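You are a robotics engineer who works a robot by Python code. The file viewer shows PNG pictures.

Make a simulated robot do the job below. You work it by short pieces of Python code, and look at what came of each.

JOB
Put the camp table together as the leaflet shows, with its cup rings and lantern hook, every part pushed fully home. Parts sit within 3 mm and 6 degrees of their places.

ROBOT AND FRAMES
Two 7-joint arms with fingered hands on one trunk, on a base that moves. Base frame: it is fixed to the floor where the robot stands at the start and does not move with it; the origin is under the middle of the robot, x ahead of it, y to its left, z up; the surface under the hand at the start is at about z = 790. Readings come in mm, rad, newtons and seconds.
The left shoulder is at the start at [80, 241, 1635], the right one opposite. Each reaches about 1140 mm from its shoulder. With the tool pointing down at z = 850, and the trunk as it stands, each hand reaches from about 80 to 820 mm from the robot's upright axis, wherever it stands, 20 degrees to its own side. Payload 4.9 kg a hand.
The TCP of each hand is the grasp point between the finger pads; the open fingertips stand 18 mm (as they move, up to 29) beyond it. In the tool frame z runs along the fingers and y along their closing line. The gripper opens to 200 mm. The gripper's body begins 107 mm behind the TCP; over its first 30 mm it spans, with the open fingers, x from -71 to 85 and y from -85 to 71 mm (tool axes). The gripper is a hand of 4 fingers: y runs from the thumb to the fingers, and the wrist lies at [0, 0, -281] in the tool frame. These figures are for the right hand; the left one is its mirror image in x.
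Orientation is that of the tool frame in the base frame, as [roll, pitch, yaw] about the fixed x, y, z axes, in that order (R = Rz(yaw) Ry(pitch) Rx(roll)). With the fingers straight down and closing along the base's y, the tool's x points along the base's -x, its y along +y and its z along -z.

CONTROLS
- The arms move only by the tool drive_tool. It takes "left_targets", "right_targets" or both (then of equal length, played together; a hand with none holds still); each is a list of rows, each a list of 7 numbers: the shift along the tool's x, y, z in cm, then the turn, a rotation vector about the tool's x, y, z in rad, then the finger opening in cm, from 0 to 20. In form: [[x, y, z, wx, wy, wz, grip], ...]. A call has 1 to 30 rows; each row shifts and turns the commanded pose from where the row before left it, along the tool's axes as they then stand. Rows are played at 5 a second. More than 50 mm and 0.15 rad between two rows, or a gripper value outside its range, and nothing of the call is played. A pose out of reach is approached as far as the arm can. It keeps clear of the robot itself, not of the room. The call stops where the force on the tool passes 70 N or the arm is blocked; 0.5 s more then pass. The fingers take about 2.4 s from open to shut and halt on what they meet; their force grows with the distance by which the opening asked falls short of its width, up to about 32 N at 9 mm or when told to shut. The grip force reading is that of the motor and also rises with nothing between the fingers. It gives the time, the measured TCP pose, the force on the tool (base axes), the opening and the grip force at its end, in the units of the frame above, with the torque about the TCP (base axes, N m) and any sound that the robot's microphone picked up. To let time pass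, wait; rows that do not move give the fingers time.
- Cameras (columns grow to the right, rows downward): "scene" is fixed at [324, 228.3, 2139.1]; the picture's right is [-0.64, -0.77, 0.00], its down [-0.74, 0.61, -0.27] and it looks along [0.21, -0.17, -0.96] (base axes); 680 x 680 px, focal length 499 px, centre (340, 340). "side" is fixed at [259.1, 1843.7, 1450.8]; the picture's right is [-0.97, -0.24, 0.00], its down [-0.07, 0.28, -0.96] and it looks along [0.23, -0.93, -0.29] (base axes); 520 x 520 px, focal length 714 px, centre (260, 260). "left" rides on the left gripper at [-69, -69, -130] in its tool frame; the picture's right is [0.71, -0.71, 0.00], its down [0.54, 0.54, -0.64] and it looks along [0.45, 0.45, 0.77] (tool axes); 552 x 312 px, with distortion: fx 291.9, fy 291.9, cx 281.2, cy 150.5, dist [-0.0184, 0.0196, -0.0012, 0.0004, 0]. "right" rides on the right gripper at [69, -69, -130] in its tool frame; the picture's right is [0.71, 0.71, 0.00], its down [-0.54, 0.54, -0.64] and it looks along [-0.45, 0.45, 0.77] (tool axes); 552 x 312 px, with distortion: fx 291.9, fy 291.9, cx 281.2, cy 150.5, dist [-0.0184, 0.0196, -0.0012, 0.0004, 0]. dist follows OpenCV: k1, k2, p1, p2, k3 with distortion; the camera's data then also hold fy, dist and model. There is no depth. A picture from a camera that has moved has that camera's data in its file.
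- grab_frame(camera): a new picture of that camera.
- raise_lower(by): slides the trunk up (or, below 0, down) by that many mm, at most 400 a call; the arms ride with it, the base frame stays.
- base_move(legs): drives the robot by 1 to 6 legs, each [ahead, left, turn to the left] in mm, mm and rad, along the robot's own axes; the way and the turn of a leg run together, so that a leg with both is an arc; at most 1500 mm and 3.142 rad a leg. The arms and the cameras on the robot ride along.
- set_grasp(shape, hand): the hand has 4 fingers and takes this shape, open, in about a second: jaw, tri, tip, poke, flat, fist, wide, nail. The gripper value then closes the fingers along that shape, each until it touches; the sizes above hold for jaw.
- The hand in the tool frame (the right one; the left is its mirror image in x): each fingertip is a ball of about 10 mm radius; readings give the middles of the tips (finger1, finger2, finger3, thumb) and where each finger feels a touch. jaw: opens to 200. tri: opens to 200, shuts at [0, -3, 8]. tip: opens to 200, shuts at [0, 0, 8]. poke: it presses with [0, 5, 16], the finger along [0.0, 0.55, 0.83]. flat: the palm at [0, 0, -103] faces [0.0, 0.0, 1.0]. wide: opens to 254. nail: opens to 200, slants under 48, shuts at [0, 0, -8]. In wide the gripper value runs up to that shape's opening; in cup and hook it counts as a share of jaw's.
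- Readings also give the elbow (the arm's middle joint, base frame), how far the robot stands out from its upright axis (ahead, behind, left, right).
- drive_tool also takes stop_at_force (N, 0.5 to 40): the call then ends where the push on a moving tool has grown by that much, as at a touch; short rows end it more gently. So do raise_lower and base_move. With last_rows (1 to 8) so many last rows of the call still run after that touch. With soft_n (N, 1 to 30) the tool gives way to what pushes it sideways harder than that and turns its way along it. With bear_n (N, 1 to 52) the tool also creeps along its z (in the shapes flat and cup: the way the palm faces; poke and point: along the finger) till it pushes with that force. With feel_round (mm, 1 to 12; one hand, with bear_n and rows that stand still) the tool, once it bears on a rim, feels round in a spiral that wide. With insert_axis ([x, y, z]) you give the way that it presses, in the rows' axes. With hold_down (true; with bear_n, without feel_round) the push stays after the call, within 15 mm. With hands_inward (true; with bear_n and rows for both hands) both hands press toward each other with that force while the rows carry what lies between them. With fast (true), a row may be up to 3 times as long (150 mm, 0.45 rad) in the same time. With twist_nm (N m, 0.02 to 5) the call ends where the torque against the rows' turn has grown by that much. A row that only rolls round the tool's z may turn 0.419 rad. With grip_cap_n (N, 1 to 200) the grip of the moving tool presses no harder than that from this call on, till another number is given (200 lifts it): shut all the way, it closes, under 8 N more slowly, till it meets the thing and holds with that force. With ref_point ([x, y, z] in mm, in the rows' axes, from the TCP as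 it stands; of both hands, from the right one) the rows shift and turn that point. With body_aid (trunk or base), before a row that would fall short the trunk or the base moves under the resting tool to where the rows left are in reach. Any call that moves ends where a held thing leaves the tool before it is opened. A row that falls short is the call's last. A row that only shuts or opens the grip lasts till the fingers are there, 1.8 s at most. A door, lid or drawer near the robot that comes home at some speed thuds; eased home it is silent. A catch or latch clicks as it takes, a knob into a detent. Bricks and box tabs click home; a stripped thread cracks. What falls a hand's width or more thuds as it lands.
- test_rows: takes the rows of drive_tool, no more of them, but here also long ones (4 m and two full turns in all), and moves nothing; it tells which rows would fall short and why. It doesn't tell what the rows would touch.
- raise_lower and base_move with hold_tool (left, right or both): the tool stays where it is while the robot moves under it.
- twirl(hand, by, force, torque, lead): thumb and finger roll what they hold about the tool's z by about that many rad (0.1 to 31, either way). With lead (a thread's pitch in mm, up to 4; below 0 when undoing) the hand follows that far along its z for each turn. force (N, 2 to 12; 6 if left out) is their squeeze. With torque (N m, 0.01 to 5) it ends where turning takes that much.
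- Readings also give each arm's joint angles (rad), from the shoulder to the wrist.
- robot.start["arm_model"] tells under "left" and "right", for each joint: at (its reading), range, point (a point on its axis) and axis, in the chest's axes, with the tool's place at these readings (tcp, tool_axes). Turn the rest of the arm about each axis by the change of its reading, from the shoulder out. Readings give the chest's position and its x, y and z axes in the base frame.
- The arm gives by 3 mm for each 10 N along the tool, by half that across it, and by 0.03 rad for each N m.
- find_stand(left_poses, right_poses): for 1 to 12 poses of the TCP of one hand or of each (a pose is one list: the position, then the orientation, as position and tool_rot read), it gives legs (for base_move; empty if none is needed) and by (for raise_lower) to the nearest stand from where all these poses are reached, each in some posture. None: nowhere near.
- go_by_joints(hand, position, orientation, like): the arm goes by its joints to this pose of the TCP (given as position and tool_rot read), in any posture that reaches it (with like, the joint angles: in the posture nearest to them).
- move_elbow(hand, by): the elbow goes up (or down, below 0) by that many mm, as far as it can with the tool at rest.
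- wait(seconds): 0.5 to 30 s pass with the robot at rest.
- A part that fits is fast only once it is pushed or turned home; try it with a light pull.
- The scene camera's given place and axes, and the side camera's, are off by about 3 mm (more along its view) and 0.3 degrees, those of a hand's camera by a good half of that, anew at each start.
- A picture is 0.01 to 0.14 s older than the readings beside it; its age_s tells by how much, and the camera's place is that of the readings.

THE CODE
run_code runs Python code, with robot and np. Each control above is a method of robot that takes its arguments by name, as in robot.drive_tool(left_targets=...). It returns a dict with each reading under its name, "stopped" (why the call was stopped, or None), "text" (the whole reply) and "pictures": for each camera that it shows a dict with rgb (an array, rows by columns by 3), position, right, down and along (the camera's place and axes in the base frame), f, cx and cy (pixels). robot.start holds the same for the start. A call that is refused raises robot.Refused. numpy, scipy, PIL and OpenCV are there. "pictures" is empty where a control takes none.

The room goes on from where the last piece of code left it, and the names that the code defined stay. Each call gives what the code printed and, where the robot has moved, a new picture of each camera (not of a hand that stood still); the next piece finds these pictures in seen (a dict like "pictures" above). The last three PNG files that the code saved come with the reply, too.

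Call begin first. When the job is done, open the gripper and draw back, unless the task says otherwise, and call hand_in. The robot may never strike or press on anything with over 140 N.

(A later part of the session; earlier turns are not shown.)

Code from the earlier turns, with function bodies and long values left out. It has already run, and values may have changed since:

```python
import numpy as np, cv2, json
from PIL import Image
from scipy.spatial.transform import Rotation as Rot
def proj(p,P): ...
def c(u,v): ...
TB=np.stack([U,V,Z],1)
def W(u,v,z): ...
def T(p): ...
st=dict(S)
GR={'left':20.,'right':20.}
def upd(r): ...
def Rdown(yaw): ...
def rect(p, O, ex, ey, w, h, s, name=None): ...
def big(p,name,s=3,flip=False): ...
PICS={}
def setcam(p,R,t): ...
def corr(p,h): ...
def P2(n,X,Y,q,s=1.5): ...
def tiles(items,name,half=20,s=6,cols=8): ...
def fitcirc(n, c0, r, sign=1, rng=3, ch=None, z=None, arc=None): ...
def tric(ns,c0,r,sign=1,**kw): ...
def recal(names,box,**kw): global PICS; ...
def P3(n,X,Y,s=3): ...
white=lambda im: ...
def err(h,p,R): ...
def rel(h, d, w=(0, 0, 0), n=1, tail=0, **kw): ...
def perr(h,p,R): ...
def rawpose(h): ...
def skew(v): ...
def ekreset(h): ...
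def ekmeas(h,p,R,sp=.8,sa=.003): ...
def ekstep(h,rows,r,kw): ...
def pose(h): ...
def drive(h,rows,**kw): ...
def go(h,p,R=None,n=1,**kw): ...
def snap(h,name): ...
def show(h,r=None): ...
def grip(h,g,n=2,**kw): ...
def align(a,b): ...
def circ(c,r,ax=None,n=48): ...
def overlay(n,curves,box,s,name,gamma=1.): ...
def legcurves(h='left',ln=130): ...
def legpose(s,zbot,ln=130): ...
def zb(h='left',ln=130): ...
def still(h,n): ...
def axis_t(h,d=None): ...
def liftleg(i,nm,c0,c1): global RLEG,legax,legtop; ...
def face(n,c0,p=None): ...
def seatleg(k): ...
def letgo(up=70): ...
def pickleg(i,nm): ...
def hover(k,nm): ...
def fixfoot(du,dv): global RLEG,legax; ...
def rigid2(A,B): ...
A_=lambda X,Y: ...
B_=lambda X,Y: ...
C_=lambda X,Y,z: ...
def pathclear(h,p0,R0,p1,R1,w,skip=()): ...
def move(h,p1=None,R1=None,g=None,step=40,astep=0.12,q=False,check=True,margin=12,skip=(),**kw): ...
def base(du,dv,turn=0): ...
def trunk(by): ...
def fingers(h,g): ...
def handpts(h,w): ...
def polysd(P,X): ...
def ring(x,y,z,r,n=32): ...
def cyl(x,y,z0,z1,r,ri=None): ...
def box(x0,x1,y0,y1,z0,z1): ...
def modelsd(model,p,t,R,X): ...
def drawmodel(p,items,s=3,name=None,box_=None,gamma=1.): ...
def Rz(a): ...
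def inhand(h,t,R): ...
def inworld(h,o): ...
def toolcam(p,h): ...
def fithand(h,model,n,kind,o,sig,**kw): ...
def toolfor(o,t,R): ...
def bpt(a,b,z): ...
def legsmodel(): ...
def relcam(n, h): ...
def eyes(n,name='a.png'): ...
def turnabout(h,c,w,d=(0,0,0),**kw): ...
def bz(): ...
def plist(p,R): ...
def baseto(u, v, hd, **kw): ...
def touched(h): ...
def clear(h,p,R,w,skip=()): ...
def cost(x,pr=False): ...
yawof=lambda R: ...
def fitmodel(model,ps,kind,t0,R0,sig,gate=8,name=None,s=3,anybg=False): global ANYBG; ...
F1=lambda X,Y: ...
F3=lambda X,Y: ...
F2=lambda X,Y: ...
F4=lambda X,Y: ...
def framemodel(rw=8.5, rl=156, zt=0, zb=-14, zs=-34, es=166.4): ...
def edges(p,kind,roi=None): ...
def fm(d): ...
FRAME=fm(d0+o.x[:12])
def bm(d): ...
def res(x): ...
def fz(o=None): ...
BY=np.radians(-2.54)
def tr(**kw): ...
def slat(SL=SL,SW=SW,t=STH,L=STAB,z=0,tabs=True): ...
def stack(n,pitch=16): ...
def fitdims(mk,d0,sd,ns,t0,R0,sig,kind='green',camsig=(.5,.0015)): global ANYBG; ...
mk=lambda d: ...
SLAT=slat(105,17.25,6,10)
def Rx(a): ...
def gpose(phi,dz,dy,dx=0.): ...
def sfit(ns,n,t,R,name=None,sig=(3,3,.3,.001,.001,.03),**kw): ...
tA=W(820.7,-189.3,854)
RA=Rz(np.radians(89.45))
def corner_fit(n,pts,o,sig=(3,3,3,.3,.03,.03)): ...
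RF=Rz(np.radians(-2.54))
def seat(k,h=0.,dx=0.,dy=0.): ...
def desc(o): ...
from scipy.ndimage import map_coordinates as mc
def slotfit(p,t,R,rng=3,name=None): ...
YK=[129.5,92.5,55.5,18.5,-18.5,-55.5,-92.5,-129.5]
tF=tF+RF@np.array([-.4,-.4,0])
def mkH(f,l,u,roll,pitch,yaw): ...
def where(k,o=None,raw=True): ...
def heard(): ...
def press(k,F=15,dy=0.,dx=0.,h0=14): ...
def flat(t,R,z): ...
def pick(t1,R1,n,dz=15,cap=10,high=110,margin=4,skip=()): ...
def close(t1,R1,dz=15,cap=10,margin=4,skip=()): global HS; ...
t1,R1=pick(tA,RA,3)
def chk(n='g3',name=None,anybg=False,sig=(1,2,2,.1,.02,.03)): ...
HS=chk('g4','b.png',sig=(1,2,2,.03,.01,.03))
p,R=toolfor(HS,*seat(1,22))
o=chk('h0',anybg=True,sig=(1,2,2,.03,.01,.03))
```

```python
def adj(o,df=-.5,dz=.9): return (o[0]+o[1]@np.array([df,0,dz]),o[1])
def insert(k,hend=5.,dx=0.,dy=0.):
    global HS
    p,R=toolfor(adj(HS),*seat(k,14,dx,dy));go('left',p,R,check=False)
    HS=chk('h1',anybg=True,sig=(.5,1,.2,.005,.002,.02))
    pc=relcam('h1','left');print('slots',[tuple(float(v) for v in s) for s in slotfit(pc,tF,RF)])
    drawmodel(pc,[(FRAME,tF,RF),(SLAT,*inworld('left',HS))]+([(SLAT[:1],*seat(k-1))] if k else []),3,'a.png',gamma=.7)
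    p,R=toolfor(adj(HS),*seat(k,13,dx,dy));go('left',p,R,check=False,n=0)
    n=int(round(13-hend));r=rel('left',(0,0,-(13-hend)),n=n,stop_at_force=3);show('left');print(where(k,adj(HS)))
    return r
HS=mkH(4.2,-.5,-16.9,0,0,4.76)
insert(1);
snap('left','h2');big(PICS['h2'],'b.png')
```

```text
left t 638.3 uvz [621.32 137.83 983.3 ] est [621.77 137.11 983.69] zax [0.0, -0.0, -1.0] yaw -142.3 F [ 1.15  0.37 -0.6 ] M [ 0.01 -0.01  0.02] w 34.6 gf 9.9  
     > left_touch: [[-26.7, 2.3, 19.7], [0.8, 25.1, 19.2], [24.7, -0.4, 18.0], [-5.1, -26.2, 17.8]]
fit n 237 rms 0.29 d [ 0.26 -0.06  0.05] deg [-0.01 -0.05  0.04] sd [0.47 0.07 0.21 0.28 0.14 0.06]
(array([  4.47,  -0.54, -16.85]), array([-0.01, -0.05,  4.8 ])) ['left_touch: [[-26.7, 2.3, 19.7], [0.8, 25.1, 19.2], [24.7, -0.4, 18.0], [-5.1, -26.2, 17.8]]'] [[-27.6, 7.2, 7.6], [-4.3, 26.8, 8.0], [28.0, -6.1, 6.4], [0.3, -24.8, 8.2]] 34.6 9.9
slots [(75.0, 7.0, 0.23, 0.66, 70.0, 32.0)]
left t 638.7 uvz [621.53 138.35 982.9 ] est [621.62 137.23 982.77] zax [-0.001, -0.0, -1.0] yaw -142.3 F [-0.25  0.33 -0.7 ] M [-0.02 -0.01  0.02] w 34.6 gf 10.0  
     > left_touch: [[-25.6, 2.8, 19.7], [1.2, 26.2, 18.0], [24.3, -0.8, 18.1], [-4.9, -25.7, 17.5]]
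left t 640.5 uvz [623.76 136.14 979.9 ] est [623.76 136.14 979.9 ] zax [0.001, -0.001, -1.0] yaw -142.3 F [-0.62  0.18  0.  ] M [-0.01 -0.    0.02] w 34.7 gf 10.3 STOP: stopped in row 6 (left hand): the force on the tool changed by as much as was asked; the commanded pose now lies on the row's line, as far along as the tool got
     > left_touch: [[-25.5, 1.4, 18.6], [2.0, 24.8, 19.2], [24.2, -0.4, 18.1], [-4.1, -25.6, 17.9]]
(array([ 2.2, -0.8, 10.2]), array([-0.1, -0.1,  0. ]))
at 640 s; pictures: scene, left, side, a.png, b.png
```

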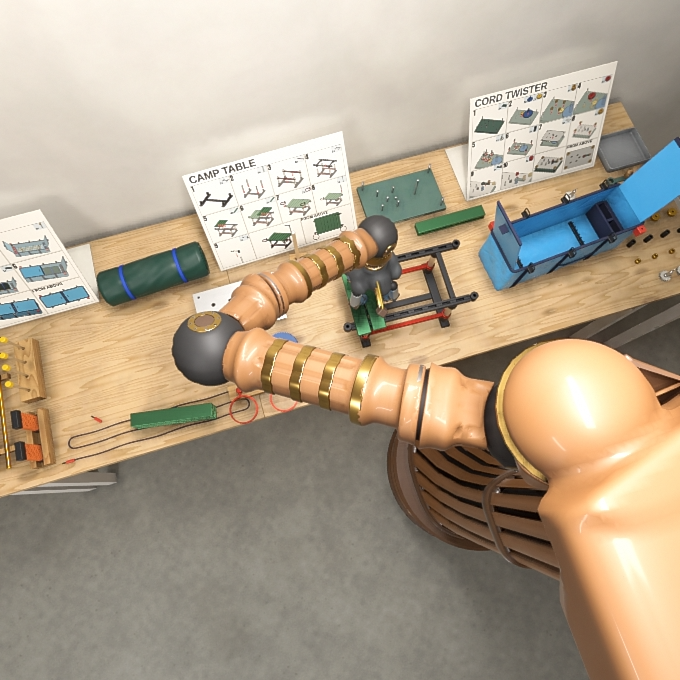

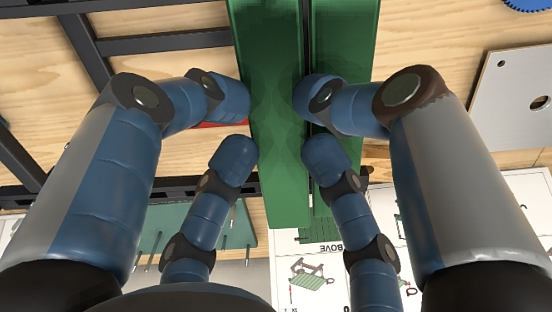

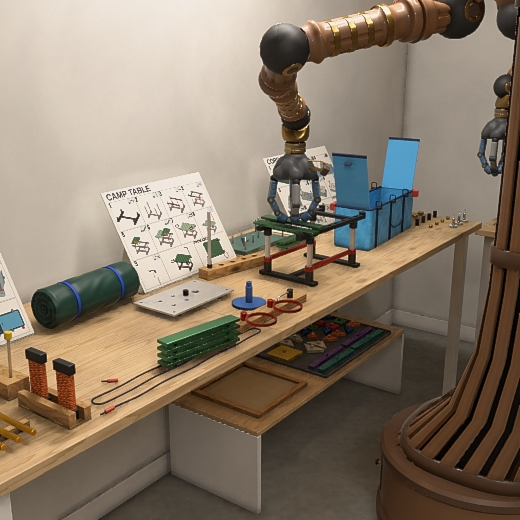

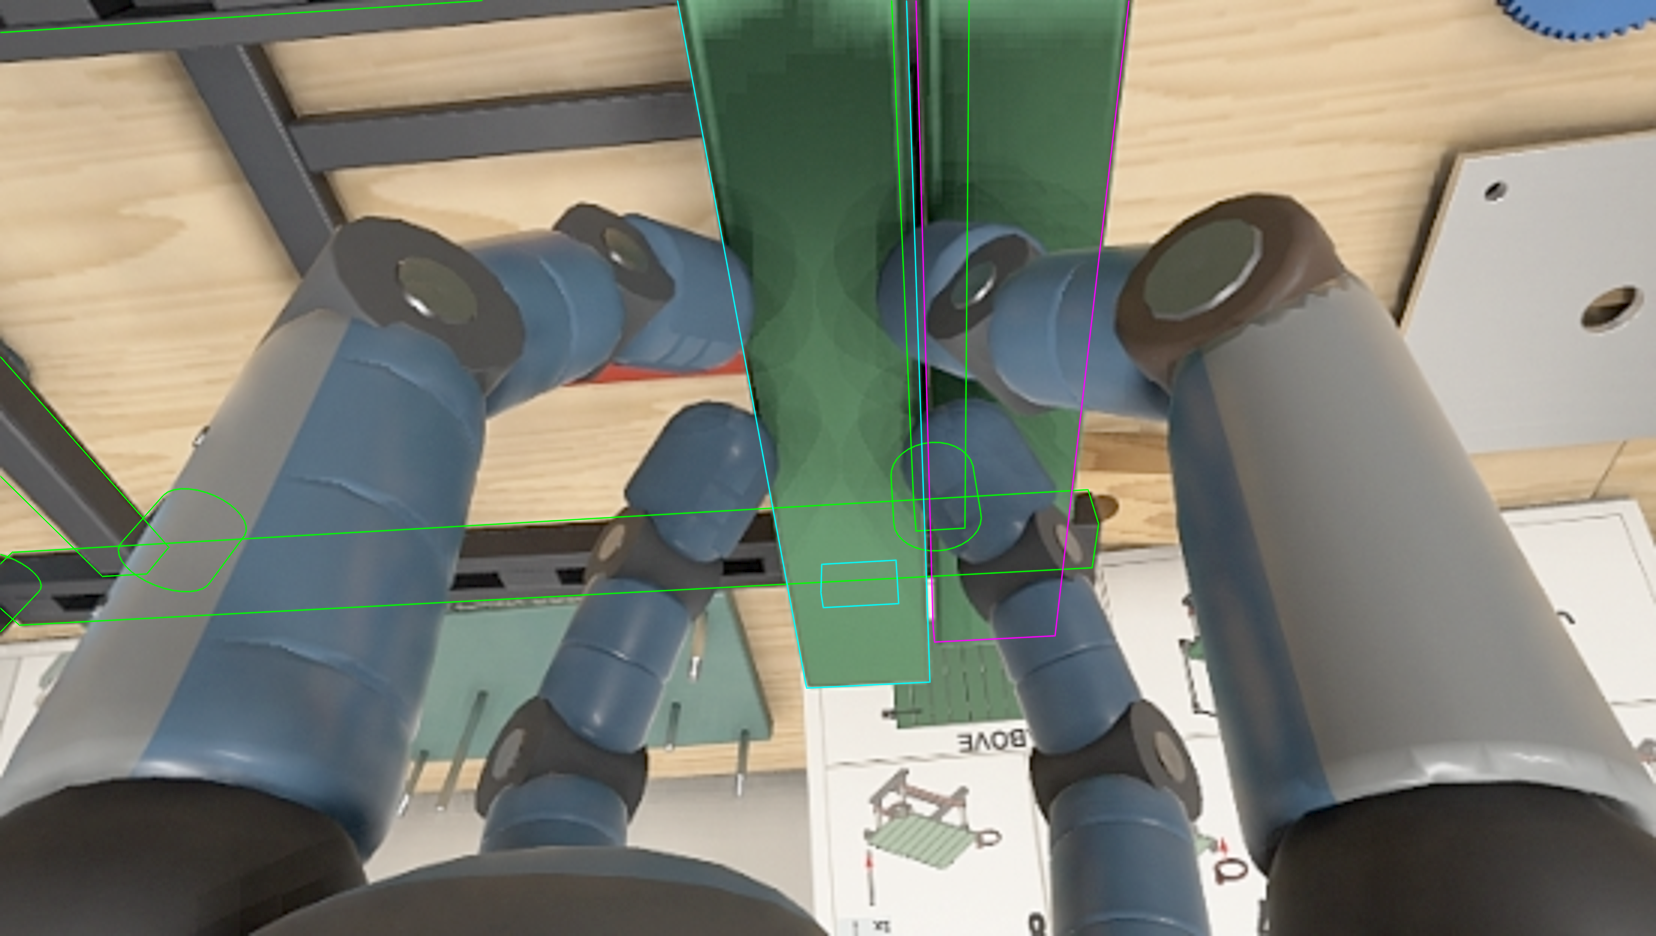

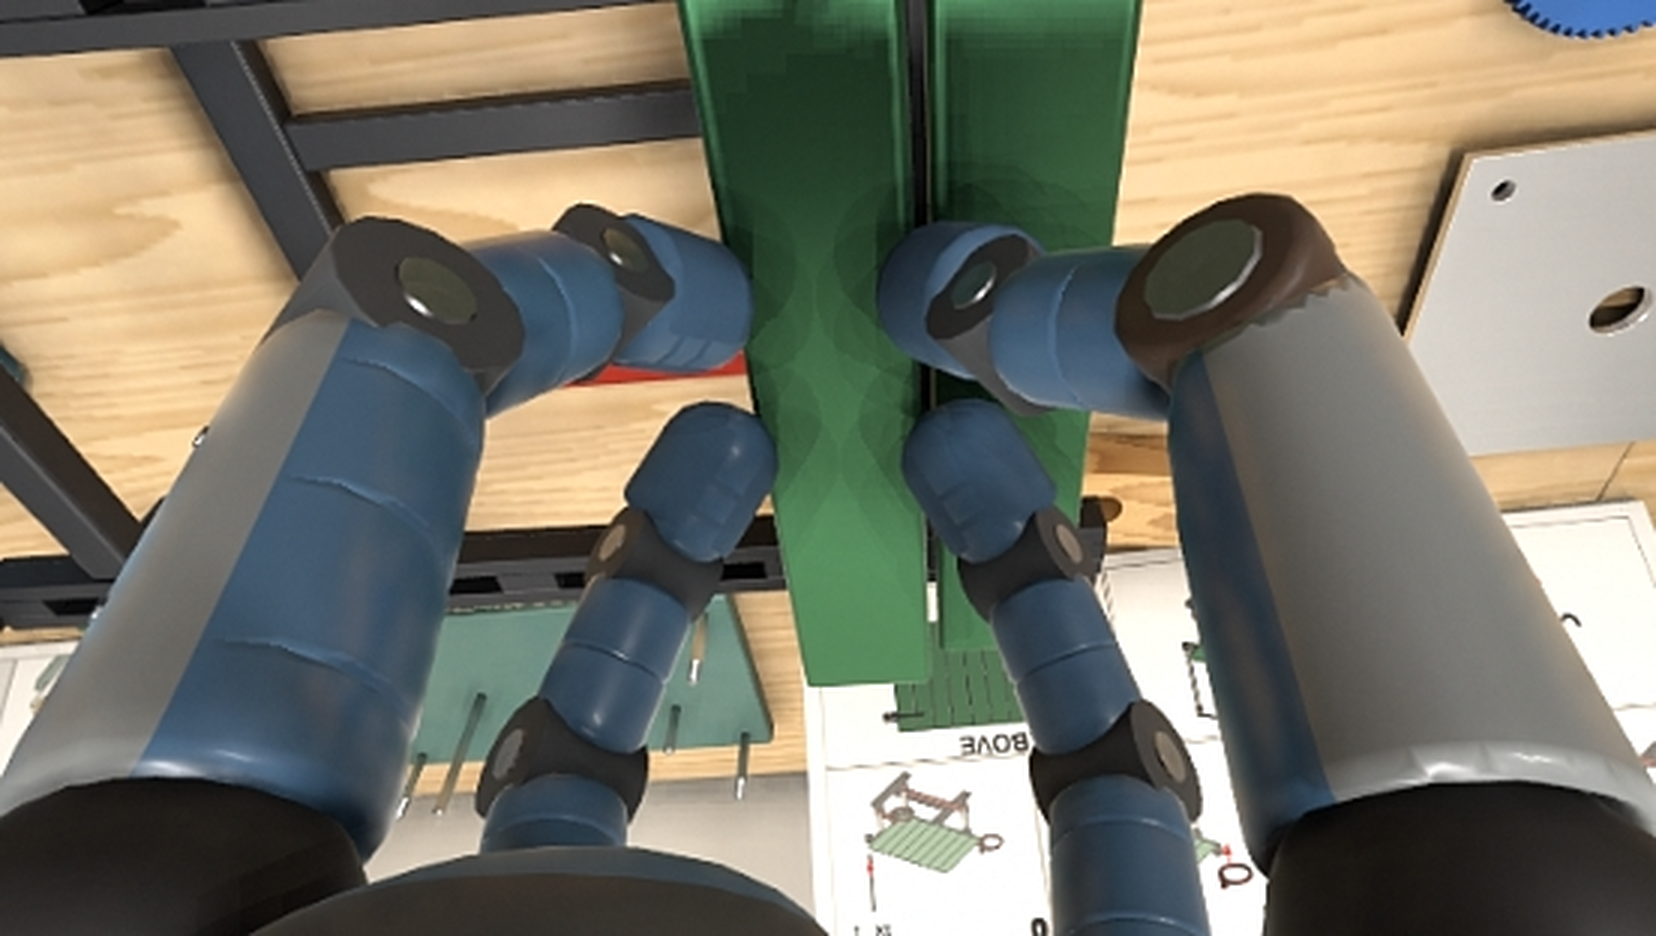

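```python
def rectF(p,x0,x1,y0,y1,z,s=10):
    # plan view in the frame's axes, up=+x, left=+y
    return rect(p,tF+RF@np.array([x1,y1,z]),-RF[:,1],-RF[:,0],y1-y0,x1-x0,s,None)
pc=relcam('h2','left')
def prof(p,pts,z,ch=None):
    a=cv2.resize(np.asarray(p['rgb']).astype(np.float32),None,fx=4,fy=4,interpolation=cv2.INTER_CUBIC)
    X=np.c_[pts.reshape(-1,2),np.full(pts.size//2,z)]@RF.T+tF;q=((proj(p,X)+.5)*4-.5)[:,::-1].T
    return np.stack([mc(a[...,c],q,order=1) for c in range(3)],-1).reshape(*pts.shape[:-1],3)
ims=[]
for z in(15,5):
    im=np.ascontiguousarray(rectF(pc,55,120,65,155,z,10))
    for y in(92.5-17.25,92.5+17.25,129.5-17.25,129.5+17.25): cv2.line(im,(int((155-y)*10),0),(int((155-y)*10),650),(255,0,0),1)
    cv2.line(im,(0,150),(900,150),(255,0,0),1)
    im2=np.ascontiguousarray(rectF(pc,-70,-35,65,155,z,10))
    for y in(92.5-17.25,92.5+17.25,129.5-17.25,129.5+17.25): cv2.line(im2,(int((155-y)*10),0),(int((155-y)*10),650),(255,0,0),1)
    ims.append(np.vstack([im,im2]))
Image.fromarray(np.hstack(ims)).save('a.png')
```

```text
at 640 s; pictures: a.png
```

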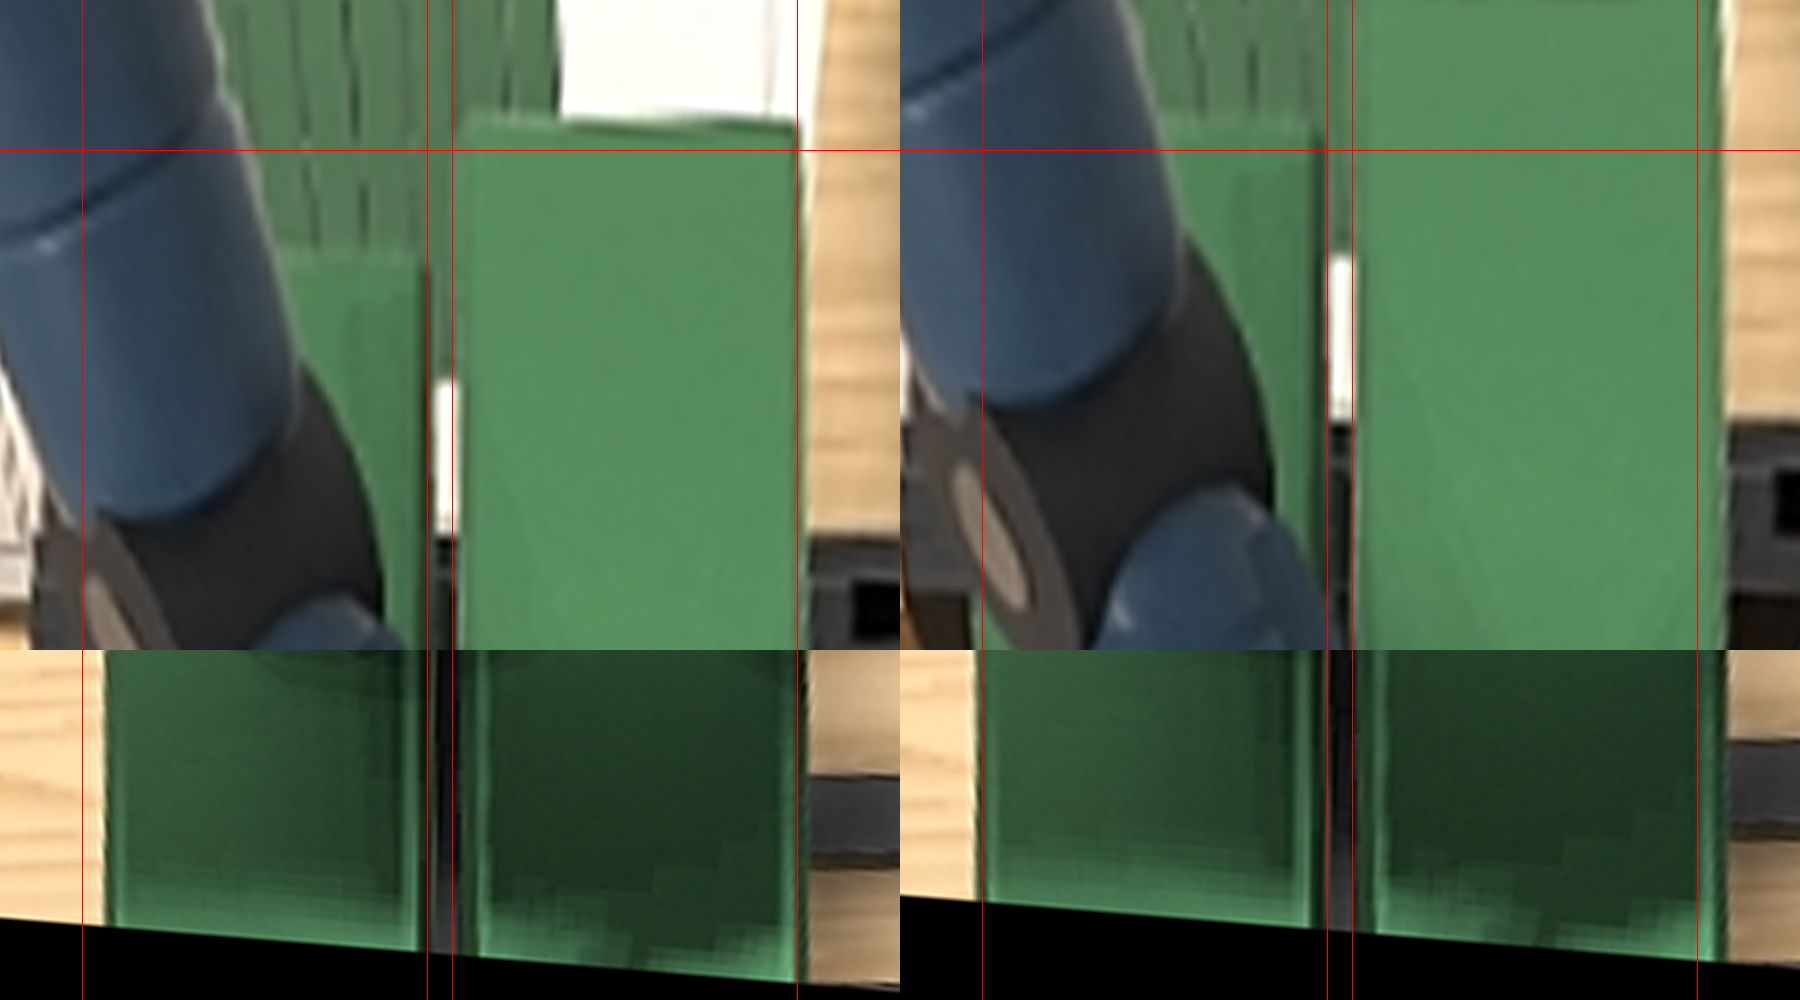

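```python
def relF(dx,dy,dz,**kw): return rel('left',tuple(TB.T@RF@np.array([dx,dy,dz])),**kw)
relF(0,0,1.5);relF(-.1,1.0,0,tail=1)
snap('left','h3')
r=relF(0,0,-7,n=7,stop_at_force=3);show('left');print(where(1,adj(HS)))
snap('left','h4');big(PICS['h4'],'b.png')
```

```text
left t 642.7 uvz [623.02 137.13 979.5 ] est [623.02 137.13 979.5 ] zax [-0.0, -0.002, -1.0] yaw -142.3 F [-0.12  0.28  1.  ] M [0.01 0.09 0.  ] w 34.7 gf 10.1 STOP: stopped in row 3 (left hand): the force on the tool changed by as much as was asked; the commanded pose now lies on the row's line, as far along as the tool got
     > left_touch: [[-26.4, 2.4, 19.8], [1.5, 25.3, 19.5], [24.8, 0.8, 18.1], [-5.3, -25.8, 18.0]]
(array([1.4, 0.2, 9.7]), array([-0.1,  0. ,  0. ]))
at 643 s; pictures: scene, side, b.png
```

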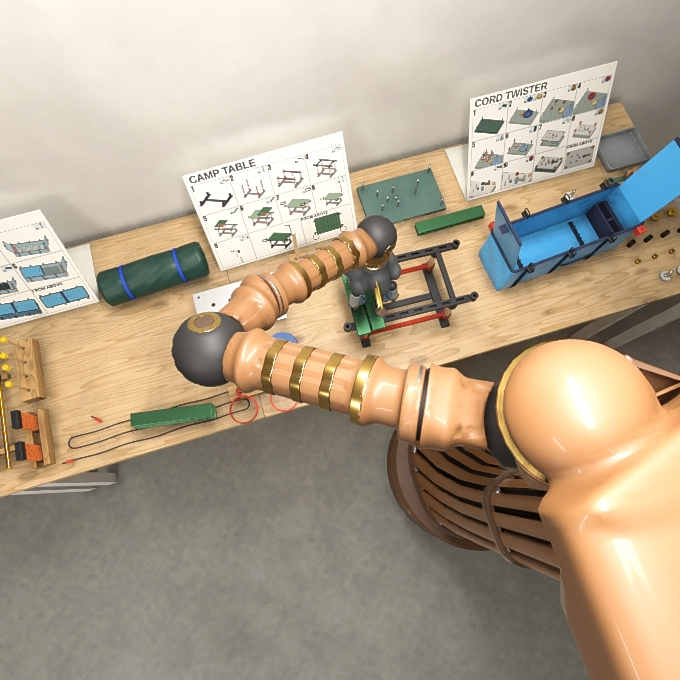

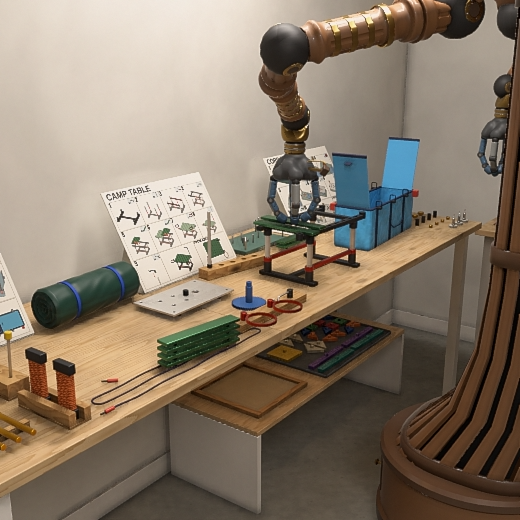

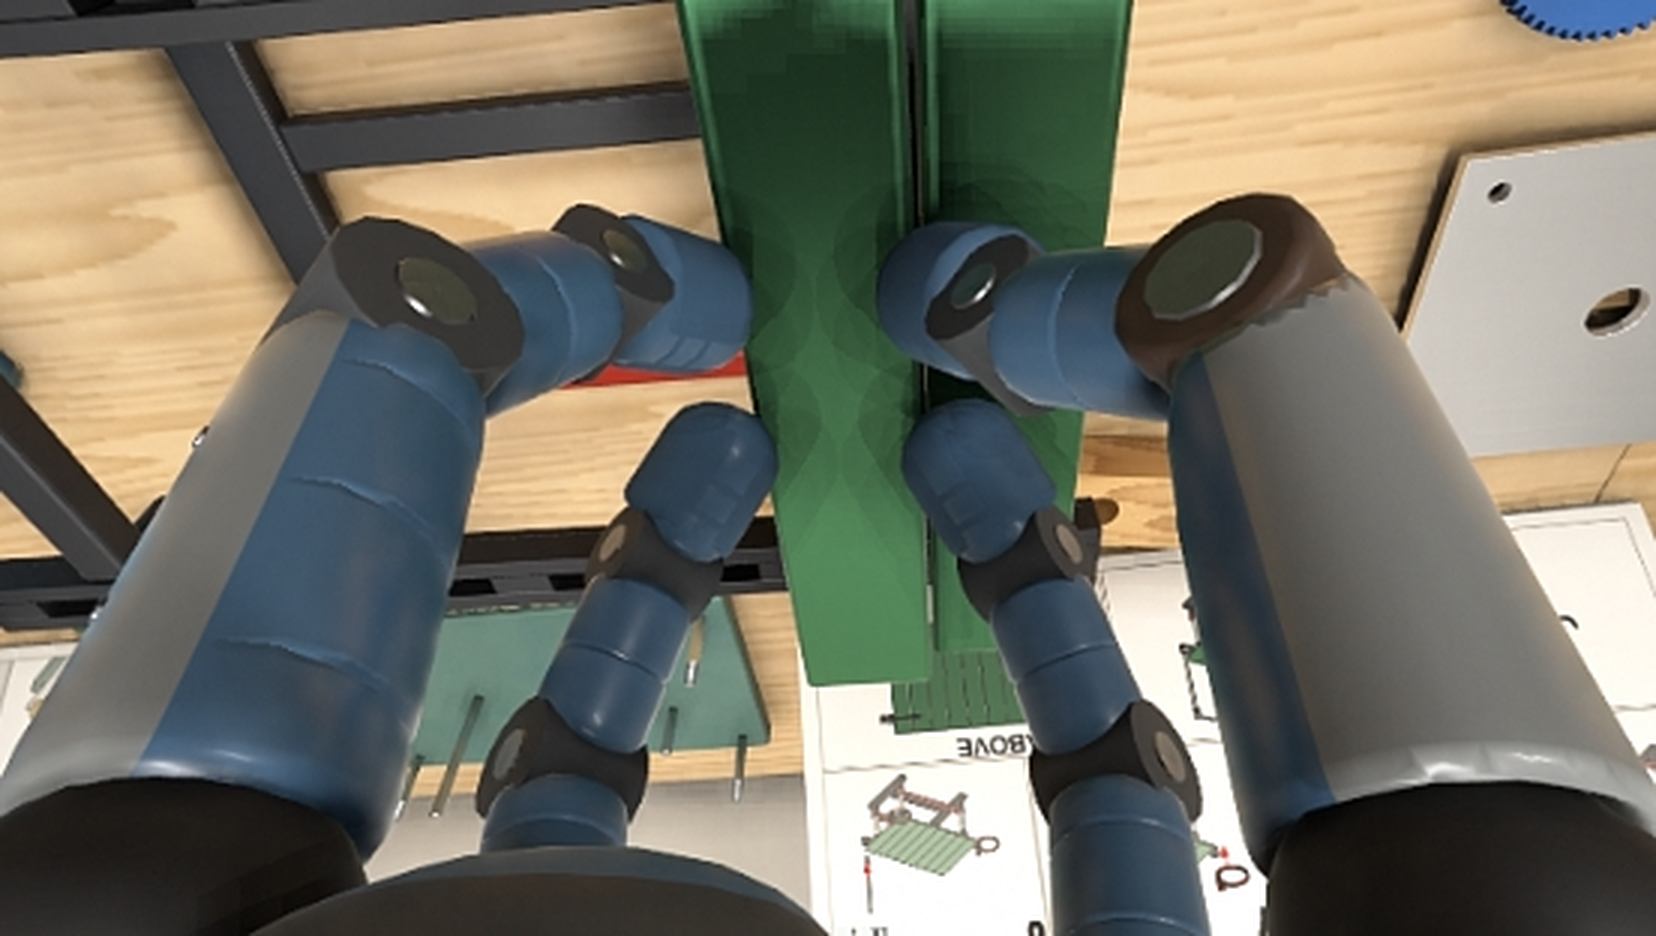

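```python
def cmp(n,k,h=10,name='a.png'):
    pc=relcam(n,'left');ims=[];yc=YK[k]
    for z in(5+h,5):
        row=[]
        for x0,x1 in((60,120),(-62,-40)):
            im=np.ascontiguousarray(rectF(pc,x0,x1,yc-27.5,yc+62.5,z,10))
            for y in(-17.25,17.25,37-17.25,37+17.25): cv2.line(im,(int((62.5-y)*10),0),(int((62.5-y)*10),650),(255,0,0),1)
            if x0>0: cv2.line(im,(0,150),(900,150),(255,0,0),1)
            row.append(im)
        ims.append(np.vstack(row))
    Image.fromarray(np.hstack(ims)).save(name)
cmp('h4',1)
def rowsF(ds):
    R=pose('left')[1];return [[*(R.T@RF@np.array(d,float)/10),0,0,0,GR['left']] for d in ds]
for d in([(0,0,0)]*2,[(-.3,0,0)]*4,[(.4,0,0)]*6):
    drive('left',rowsF(d),bear_n=2.5);print(where(1,adj(HS)),T(st['left_ft_force']),T(st['left_torque']),heard())
    if where(1,adj(HS))[0][2]<7.5: break
snap('left','h5');big(PICS['h5'],'b.png')
```

```text
(array([1.5, 0.2, 9.7]), array([-0.1,  0. ,  0. ])) [ 0.52 -1.51  2.  ] [0.04 0.1  0.  ] []
(array([0.1, 0.9, 8.1]), array([-0.1, -0.1,  0. ])) [-0.76 -1.29 -1.  ] [-0.01  0.03 -0.03] []
(array([1.1, 0.9, 4.4]), array([-0.1,  0. ,  0. ])) [-3.17  0.84  1.8 ] [-0.01  0.11 -0.04] []
at 646 s; pictures: scene, left, side, a.png, b.png
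```

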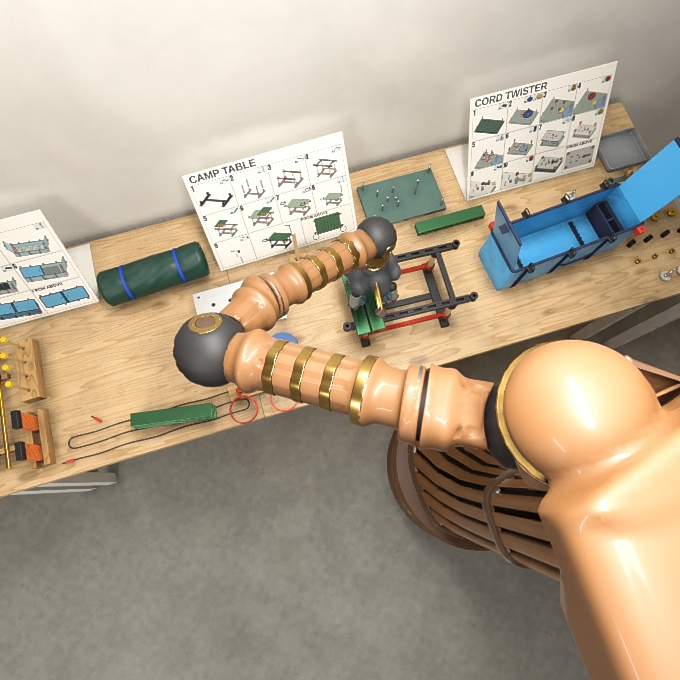

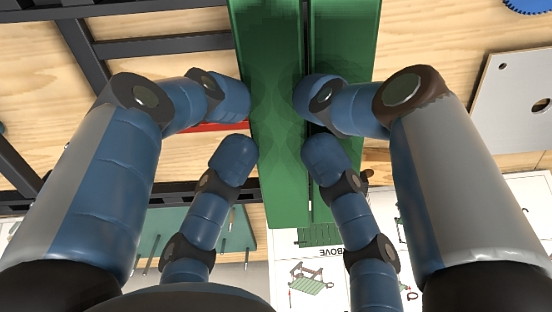

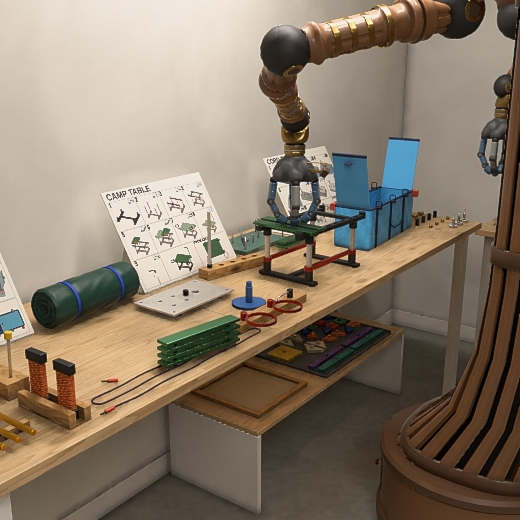

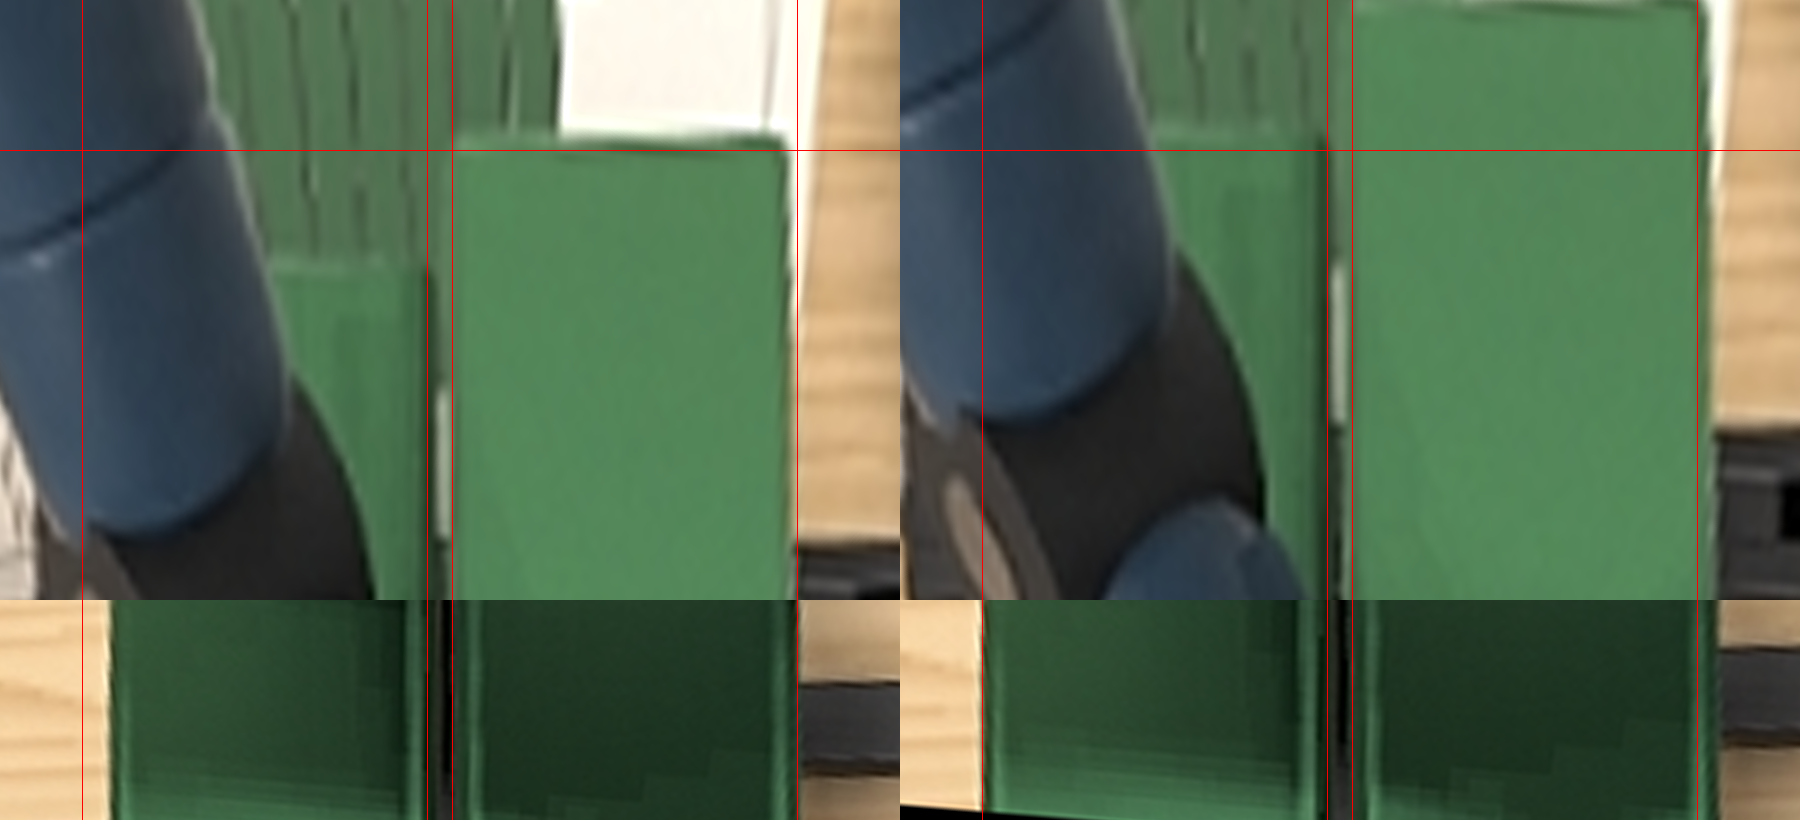

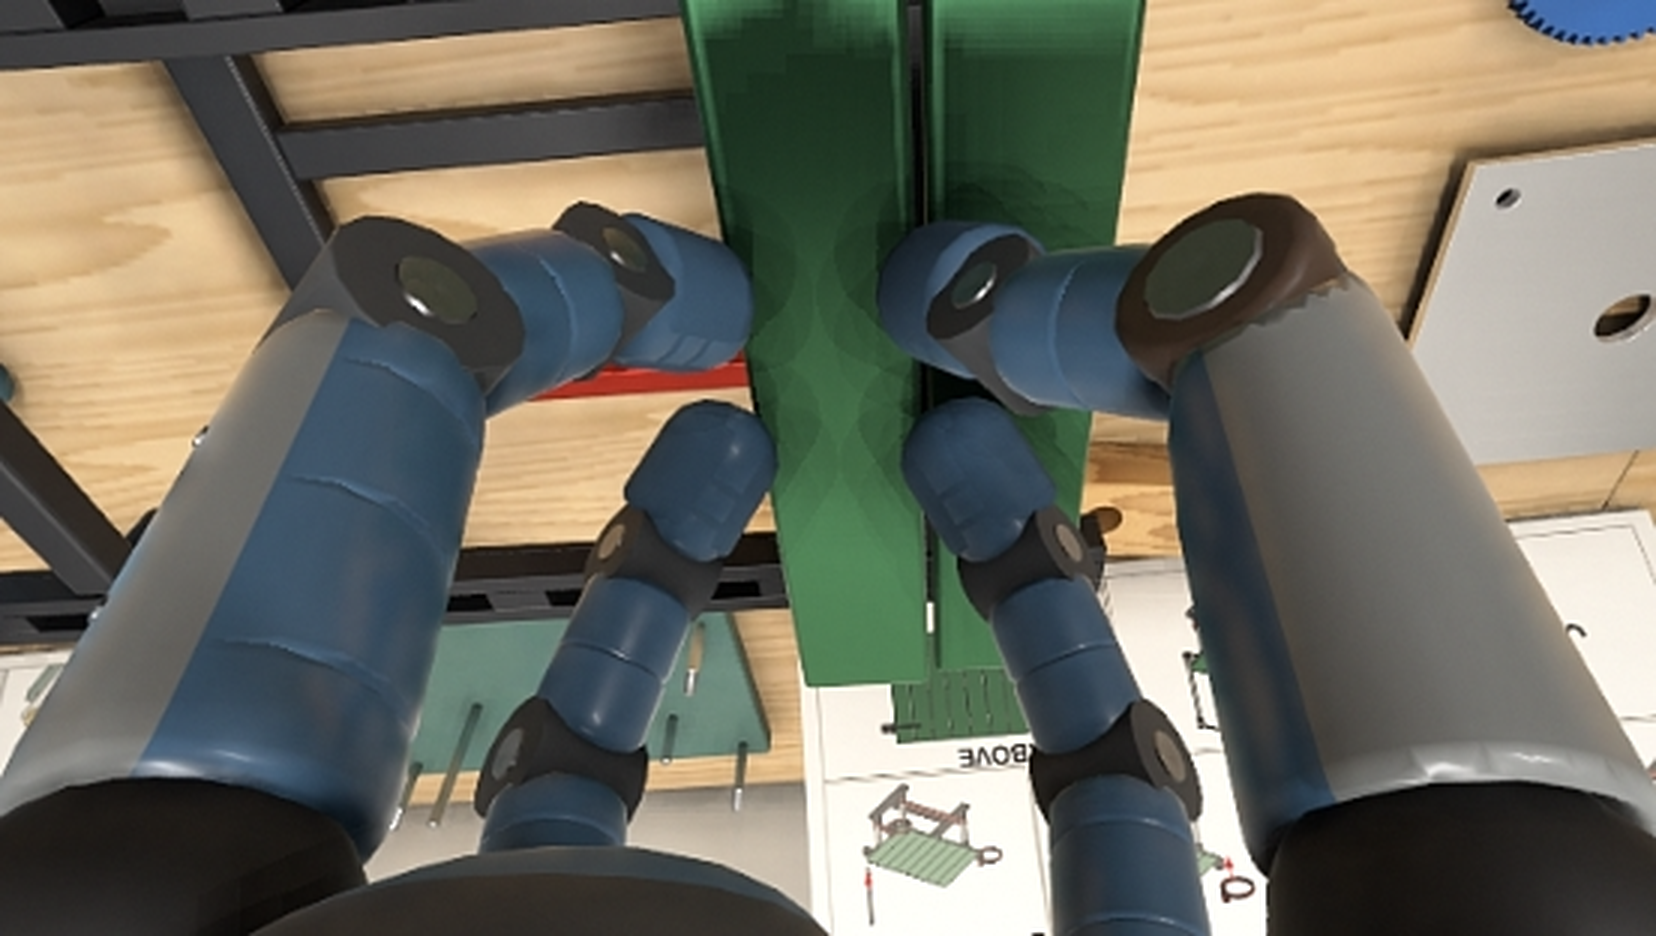

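```python
relF(-1.0,0,0,tail=2);show('left')
def letgo():
    GR['left']=6.0;drive('left',still('left',4));print(heard(),touched('left'),st['left_gripper_width']);ekreset('left')
    r=rel('left',(0,0,22),n=2,stop_at_force=4);assert not r['stopped']
letgo()
snap('left','i0');big(PICS['i0'],'a.png')
press(1)
rel('left',(0,0,30),n=2);ekreset('left')
```

```text
left t 646.8 uvz [622.71 137.87 974.  ] est [621.8  137.95 974.2 ] zax [0.0, -0.002, -1.0] yaw -142.3 F [-1.6  1.5  0.4] M [ 0.04  0.06 -0.08] w 34.6 gf 10.1  
     > left_mean force: [-1.31, 1.41, 0.78]
     > left_touch: [[-26.0, 2.1, 19.3], [1.2, 24.8, 19.6], [25.1, -1.5, 17.0], [-5.5, -27.2, 18.1]]
[] [] 61.4
left t 653.5 uvz [626.98 136.73 987.1 ] est [625.89 136.14 987.61] zax [0.0, 0.0, -1.0] yaw -137.6 F [ 0.14 -0.59  0.3 ] M [ 0.02 -0.    0.01] w 4.6 gf 0.0  
press 1 touch 1.2 end 1.8 ['heard: snap'] [] [-1.72  1.01 14.9 ] [[-13.9, -0.2, 8.3], [-0.2, 11.8, 8.0], [11.4, -1.0, 8.0], [-0.3, -11.8, 8.2]]
at 658 s; pictures: scene, left, side, a.png
```

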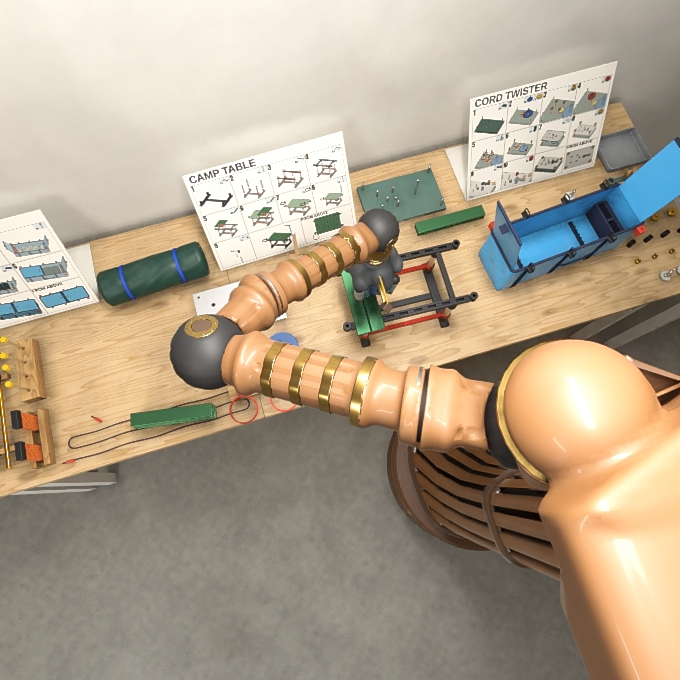

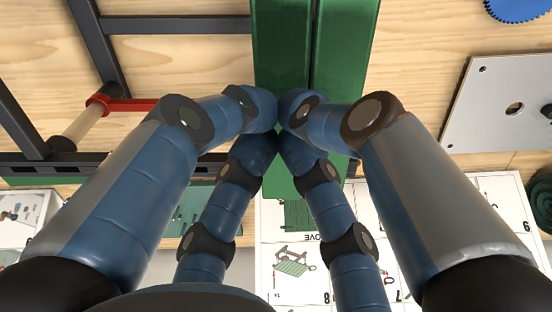

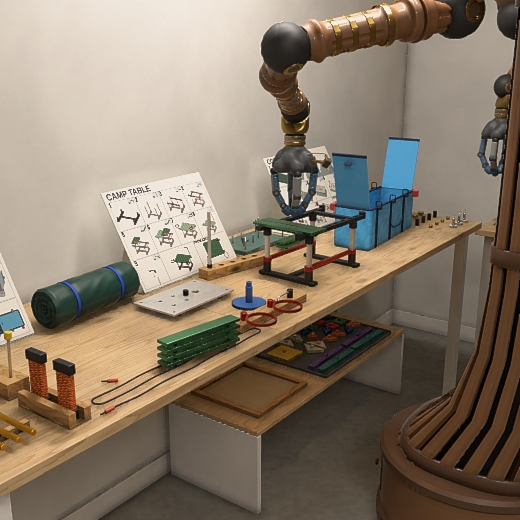

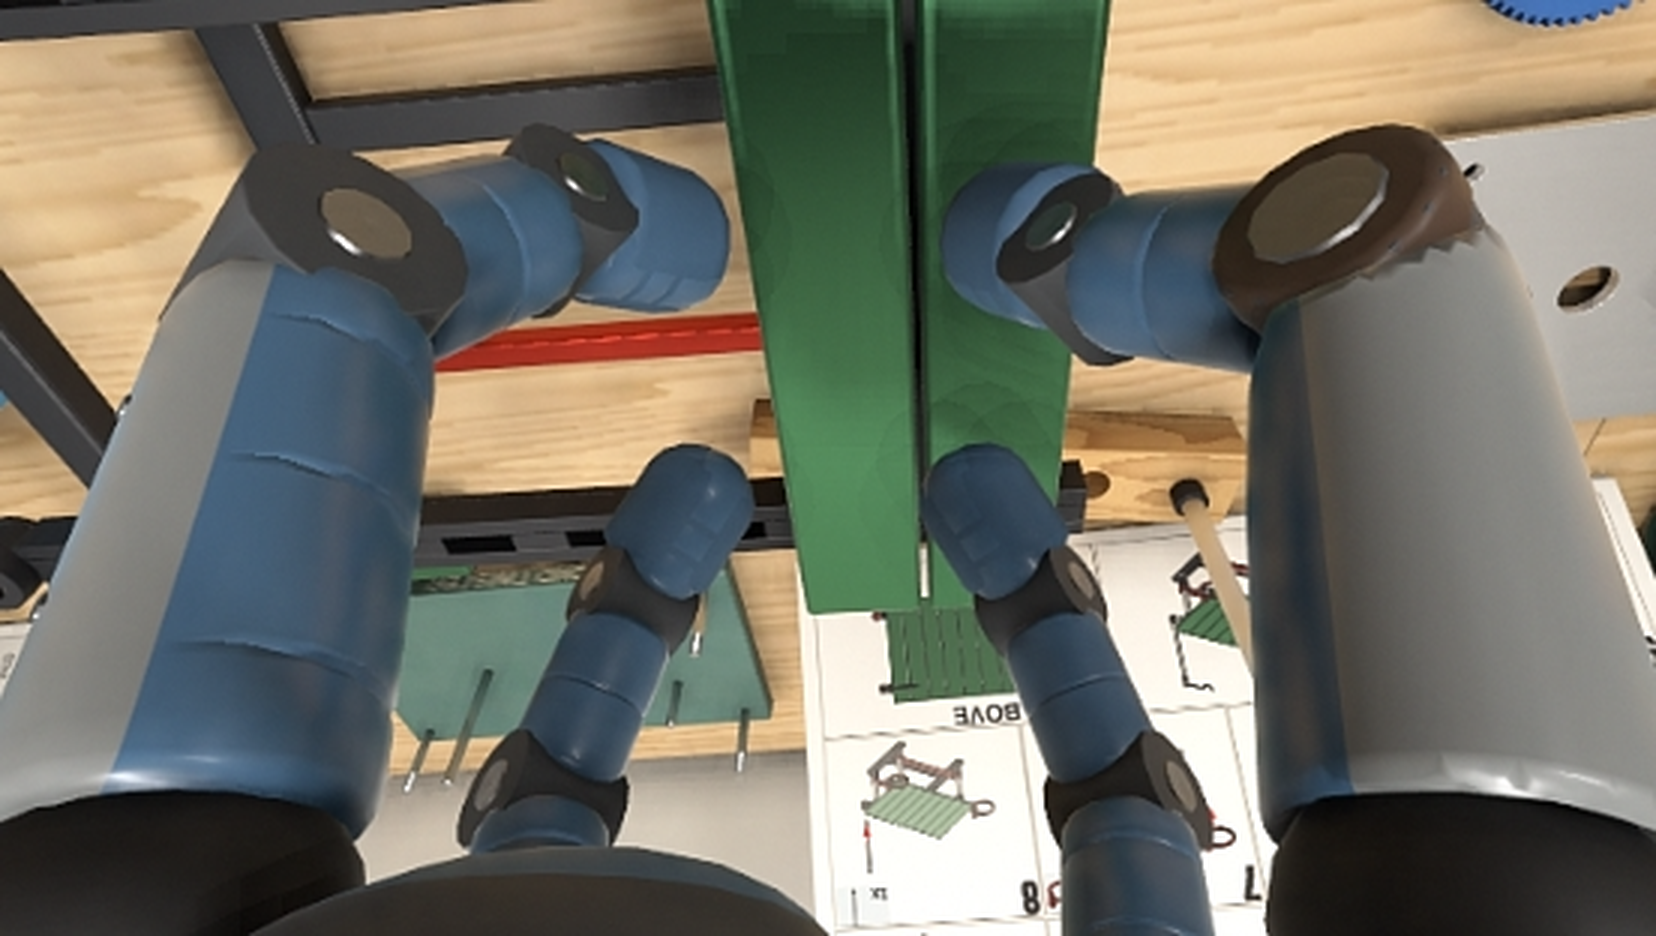

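```python
def refit(k,upd_=True):
    global tF,RF
    t,R=seat(k)
    GR['left']=14
    out=[]
    for dx,dy,dz in((-45,10,70),(-10,0,55)):
        go('left',t+RF@np.array([dx,dy,dz]),Rdown(np.radians(-135)+BY),skip=('table',),n=0,g=14) 
        if abs(st['left_gripper_width']-140)>5: fingers('left',14)
        snap('left','r0');s=slotfit(relcam('r0','left'),tF,RF);out+=s;print([tuple(float(v) for v in q[:4]) for q in s])
    A=[];b=[]
    for x,kk,dx,dy,_,_ in out:
        A+=[[1,0,-YK[kk]],[0,1,x]];b+=[dx,dy]
    A+=[[0,0,150]];b+=[0]
    s=np.linalg.lstsq(np.array(A,float),np.array(b,float),rcond=None)[0];print('frame shift',s[:2],np.degrees(s[2]))
    if upd_:
        tF=tF+RF@np.array([s[0],s[1],0]);RF=RF@Rot.from_rotvec([0,0,s[2]]).as_matrix();print(T(tF),np.degrees(Rot.from_matrix(TB.T@RF).as_rotvec()))
refit(2)
move('left',W(790,0,1030),Rdown(np.radians(-90)),q=True,g=7.2)
t1,R1=pick(t1,R1,2)
close(t1,R1)
```

```text
left t 659.1 uvz [ 581.2   111.95 1023.6 ] est [ 580.28  111.44 1023.7 ] zax [0.0, -0.001, -1.0] yaw -137.5 F [-0.31  0.74 -0.2 ] M [-0.01 -0.03 -0.01] w 76.7 gf 0.0  
[(75.0, 2.0, 0.77, 0.2), (75.0, 3.0, 0.65, -0.03), (75.0, 5.0, 0.36, -0.04), (75.0, 6.0, 0.26, -0.06), (-75.0, 2.0, 1.6, 0.97), (-75.0, 3.0, 1.44, 0.98)]
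left t 660.8 uvz [ 614.77   98.02 1010.8 ] est [ 614.11   99.04 1009.35] zax [0.0, -0.0, -1.0] yaw -137.5 F [ 0.04 -0.09  0.4 ] M [-0.02 -0.03  0.01] w 139.8 gf 0.0  
[(75.0, 2.0, -0.28, 0.3), (75.0, 3.0, -0.53, 0.7), (75.0, 4.0, -0.67, 0.61), (75.0, 5.0, -0.79, 0.75), (75.0, 6.0, -1.05, 0.65)]
frame shift [0.2  0.68] -0.26304106248690773
[621.61  44.19 947.8 ] [ 0.   0.  -2.8]
left t 665.7 uvz [ 821.23 -189.71  881.6 ] est [ 820.99 -189.52  881.85] zax [-0.0, 0.0, -1.0] yaw -45.6 F [0.31 0.56 0.1 ] M [ 0.02  0.01 -0.01] w 70.8 gf 0.0  
fit n 460 rms 0.22 d [0.41 0.25 0.  ] deg [ 0.   -0.    0.52] sd [0.25 0.05 0.01 0.01 0.01 0.06]
slat [ 820.58 -189.06  822.  ] [ 0.  -0.  89.9]
left t 667.4 uvz [ 820.26 -188.16  850.3 ] est [ 820.53 -188.87  849.28] zax [0.0, -0.0, -1.0] yaw -45.1 F [-0.4  0.7 -0.2] M [-0.05 -0.   -0.02] w 70.8 gf 0.0  
fit n 406 rms 0.23 d [ 0.72 -0.85  0.  ] deg [ 0.   -0.    0.03] sd [0.24 0.05 0.01 0.01 0.01 0.06]
slat [ 821.43 -188.34  820.8 ] [ 0.   -0.   89.94]
left t 668.4 uvz [ 822.07 -187.84  837.8 ] est [ 821.57 -188.25  837.15] zax [0.0, -0.0, -1.0] yaw -45.1 F [ 1.09 -0.52  0.3 ] M [ 0.02 -0.01  0.01] w 70.8 gf 0.0  
left t 670.5 uvz [ 821.75 -187.32  837.6 ] est [ 821.6  -188.15  837.21] zax [0.0, -0.0, -1.0] yaw -45.0 F [ 0.4 -0.7  1.9] M [ 0.01 -0.04 -0.03] w 36.6 gf 9.2  
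     > left_mean force: [-0.26, 0.12, 1.4]
     > left_touch: [[-25.9, 1.0, 18.3], [0.0, 26.4, 17.7], [25.1, 0.7, 18.9], [-4.7, -27.0, 18.9]]
     tips [[-27.7, 6.1, 8.3], [-4.0, 28.6, 6.6], [28.1, -4.3, 8.1], [-0.6, -27.1, 7.7]]
fit n 316 rms 0.46 d [ 0.85 -0.93 -0.96] deg [0.27 0.35 1.37] sd [1.15 0.08 0.82 1.02 0.66 0.07]
(array([ -0.09,   0.14, -15.15]), array([ 0.01, -0.  , -0.01])) (array([  0.75,  -0.79, -16.11]), array([0.29, 0.34, 1.36]))
at 670 s; pictures: scene, left, side, a.png, b.png
```

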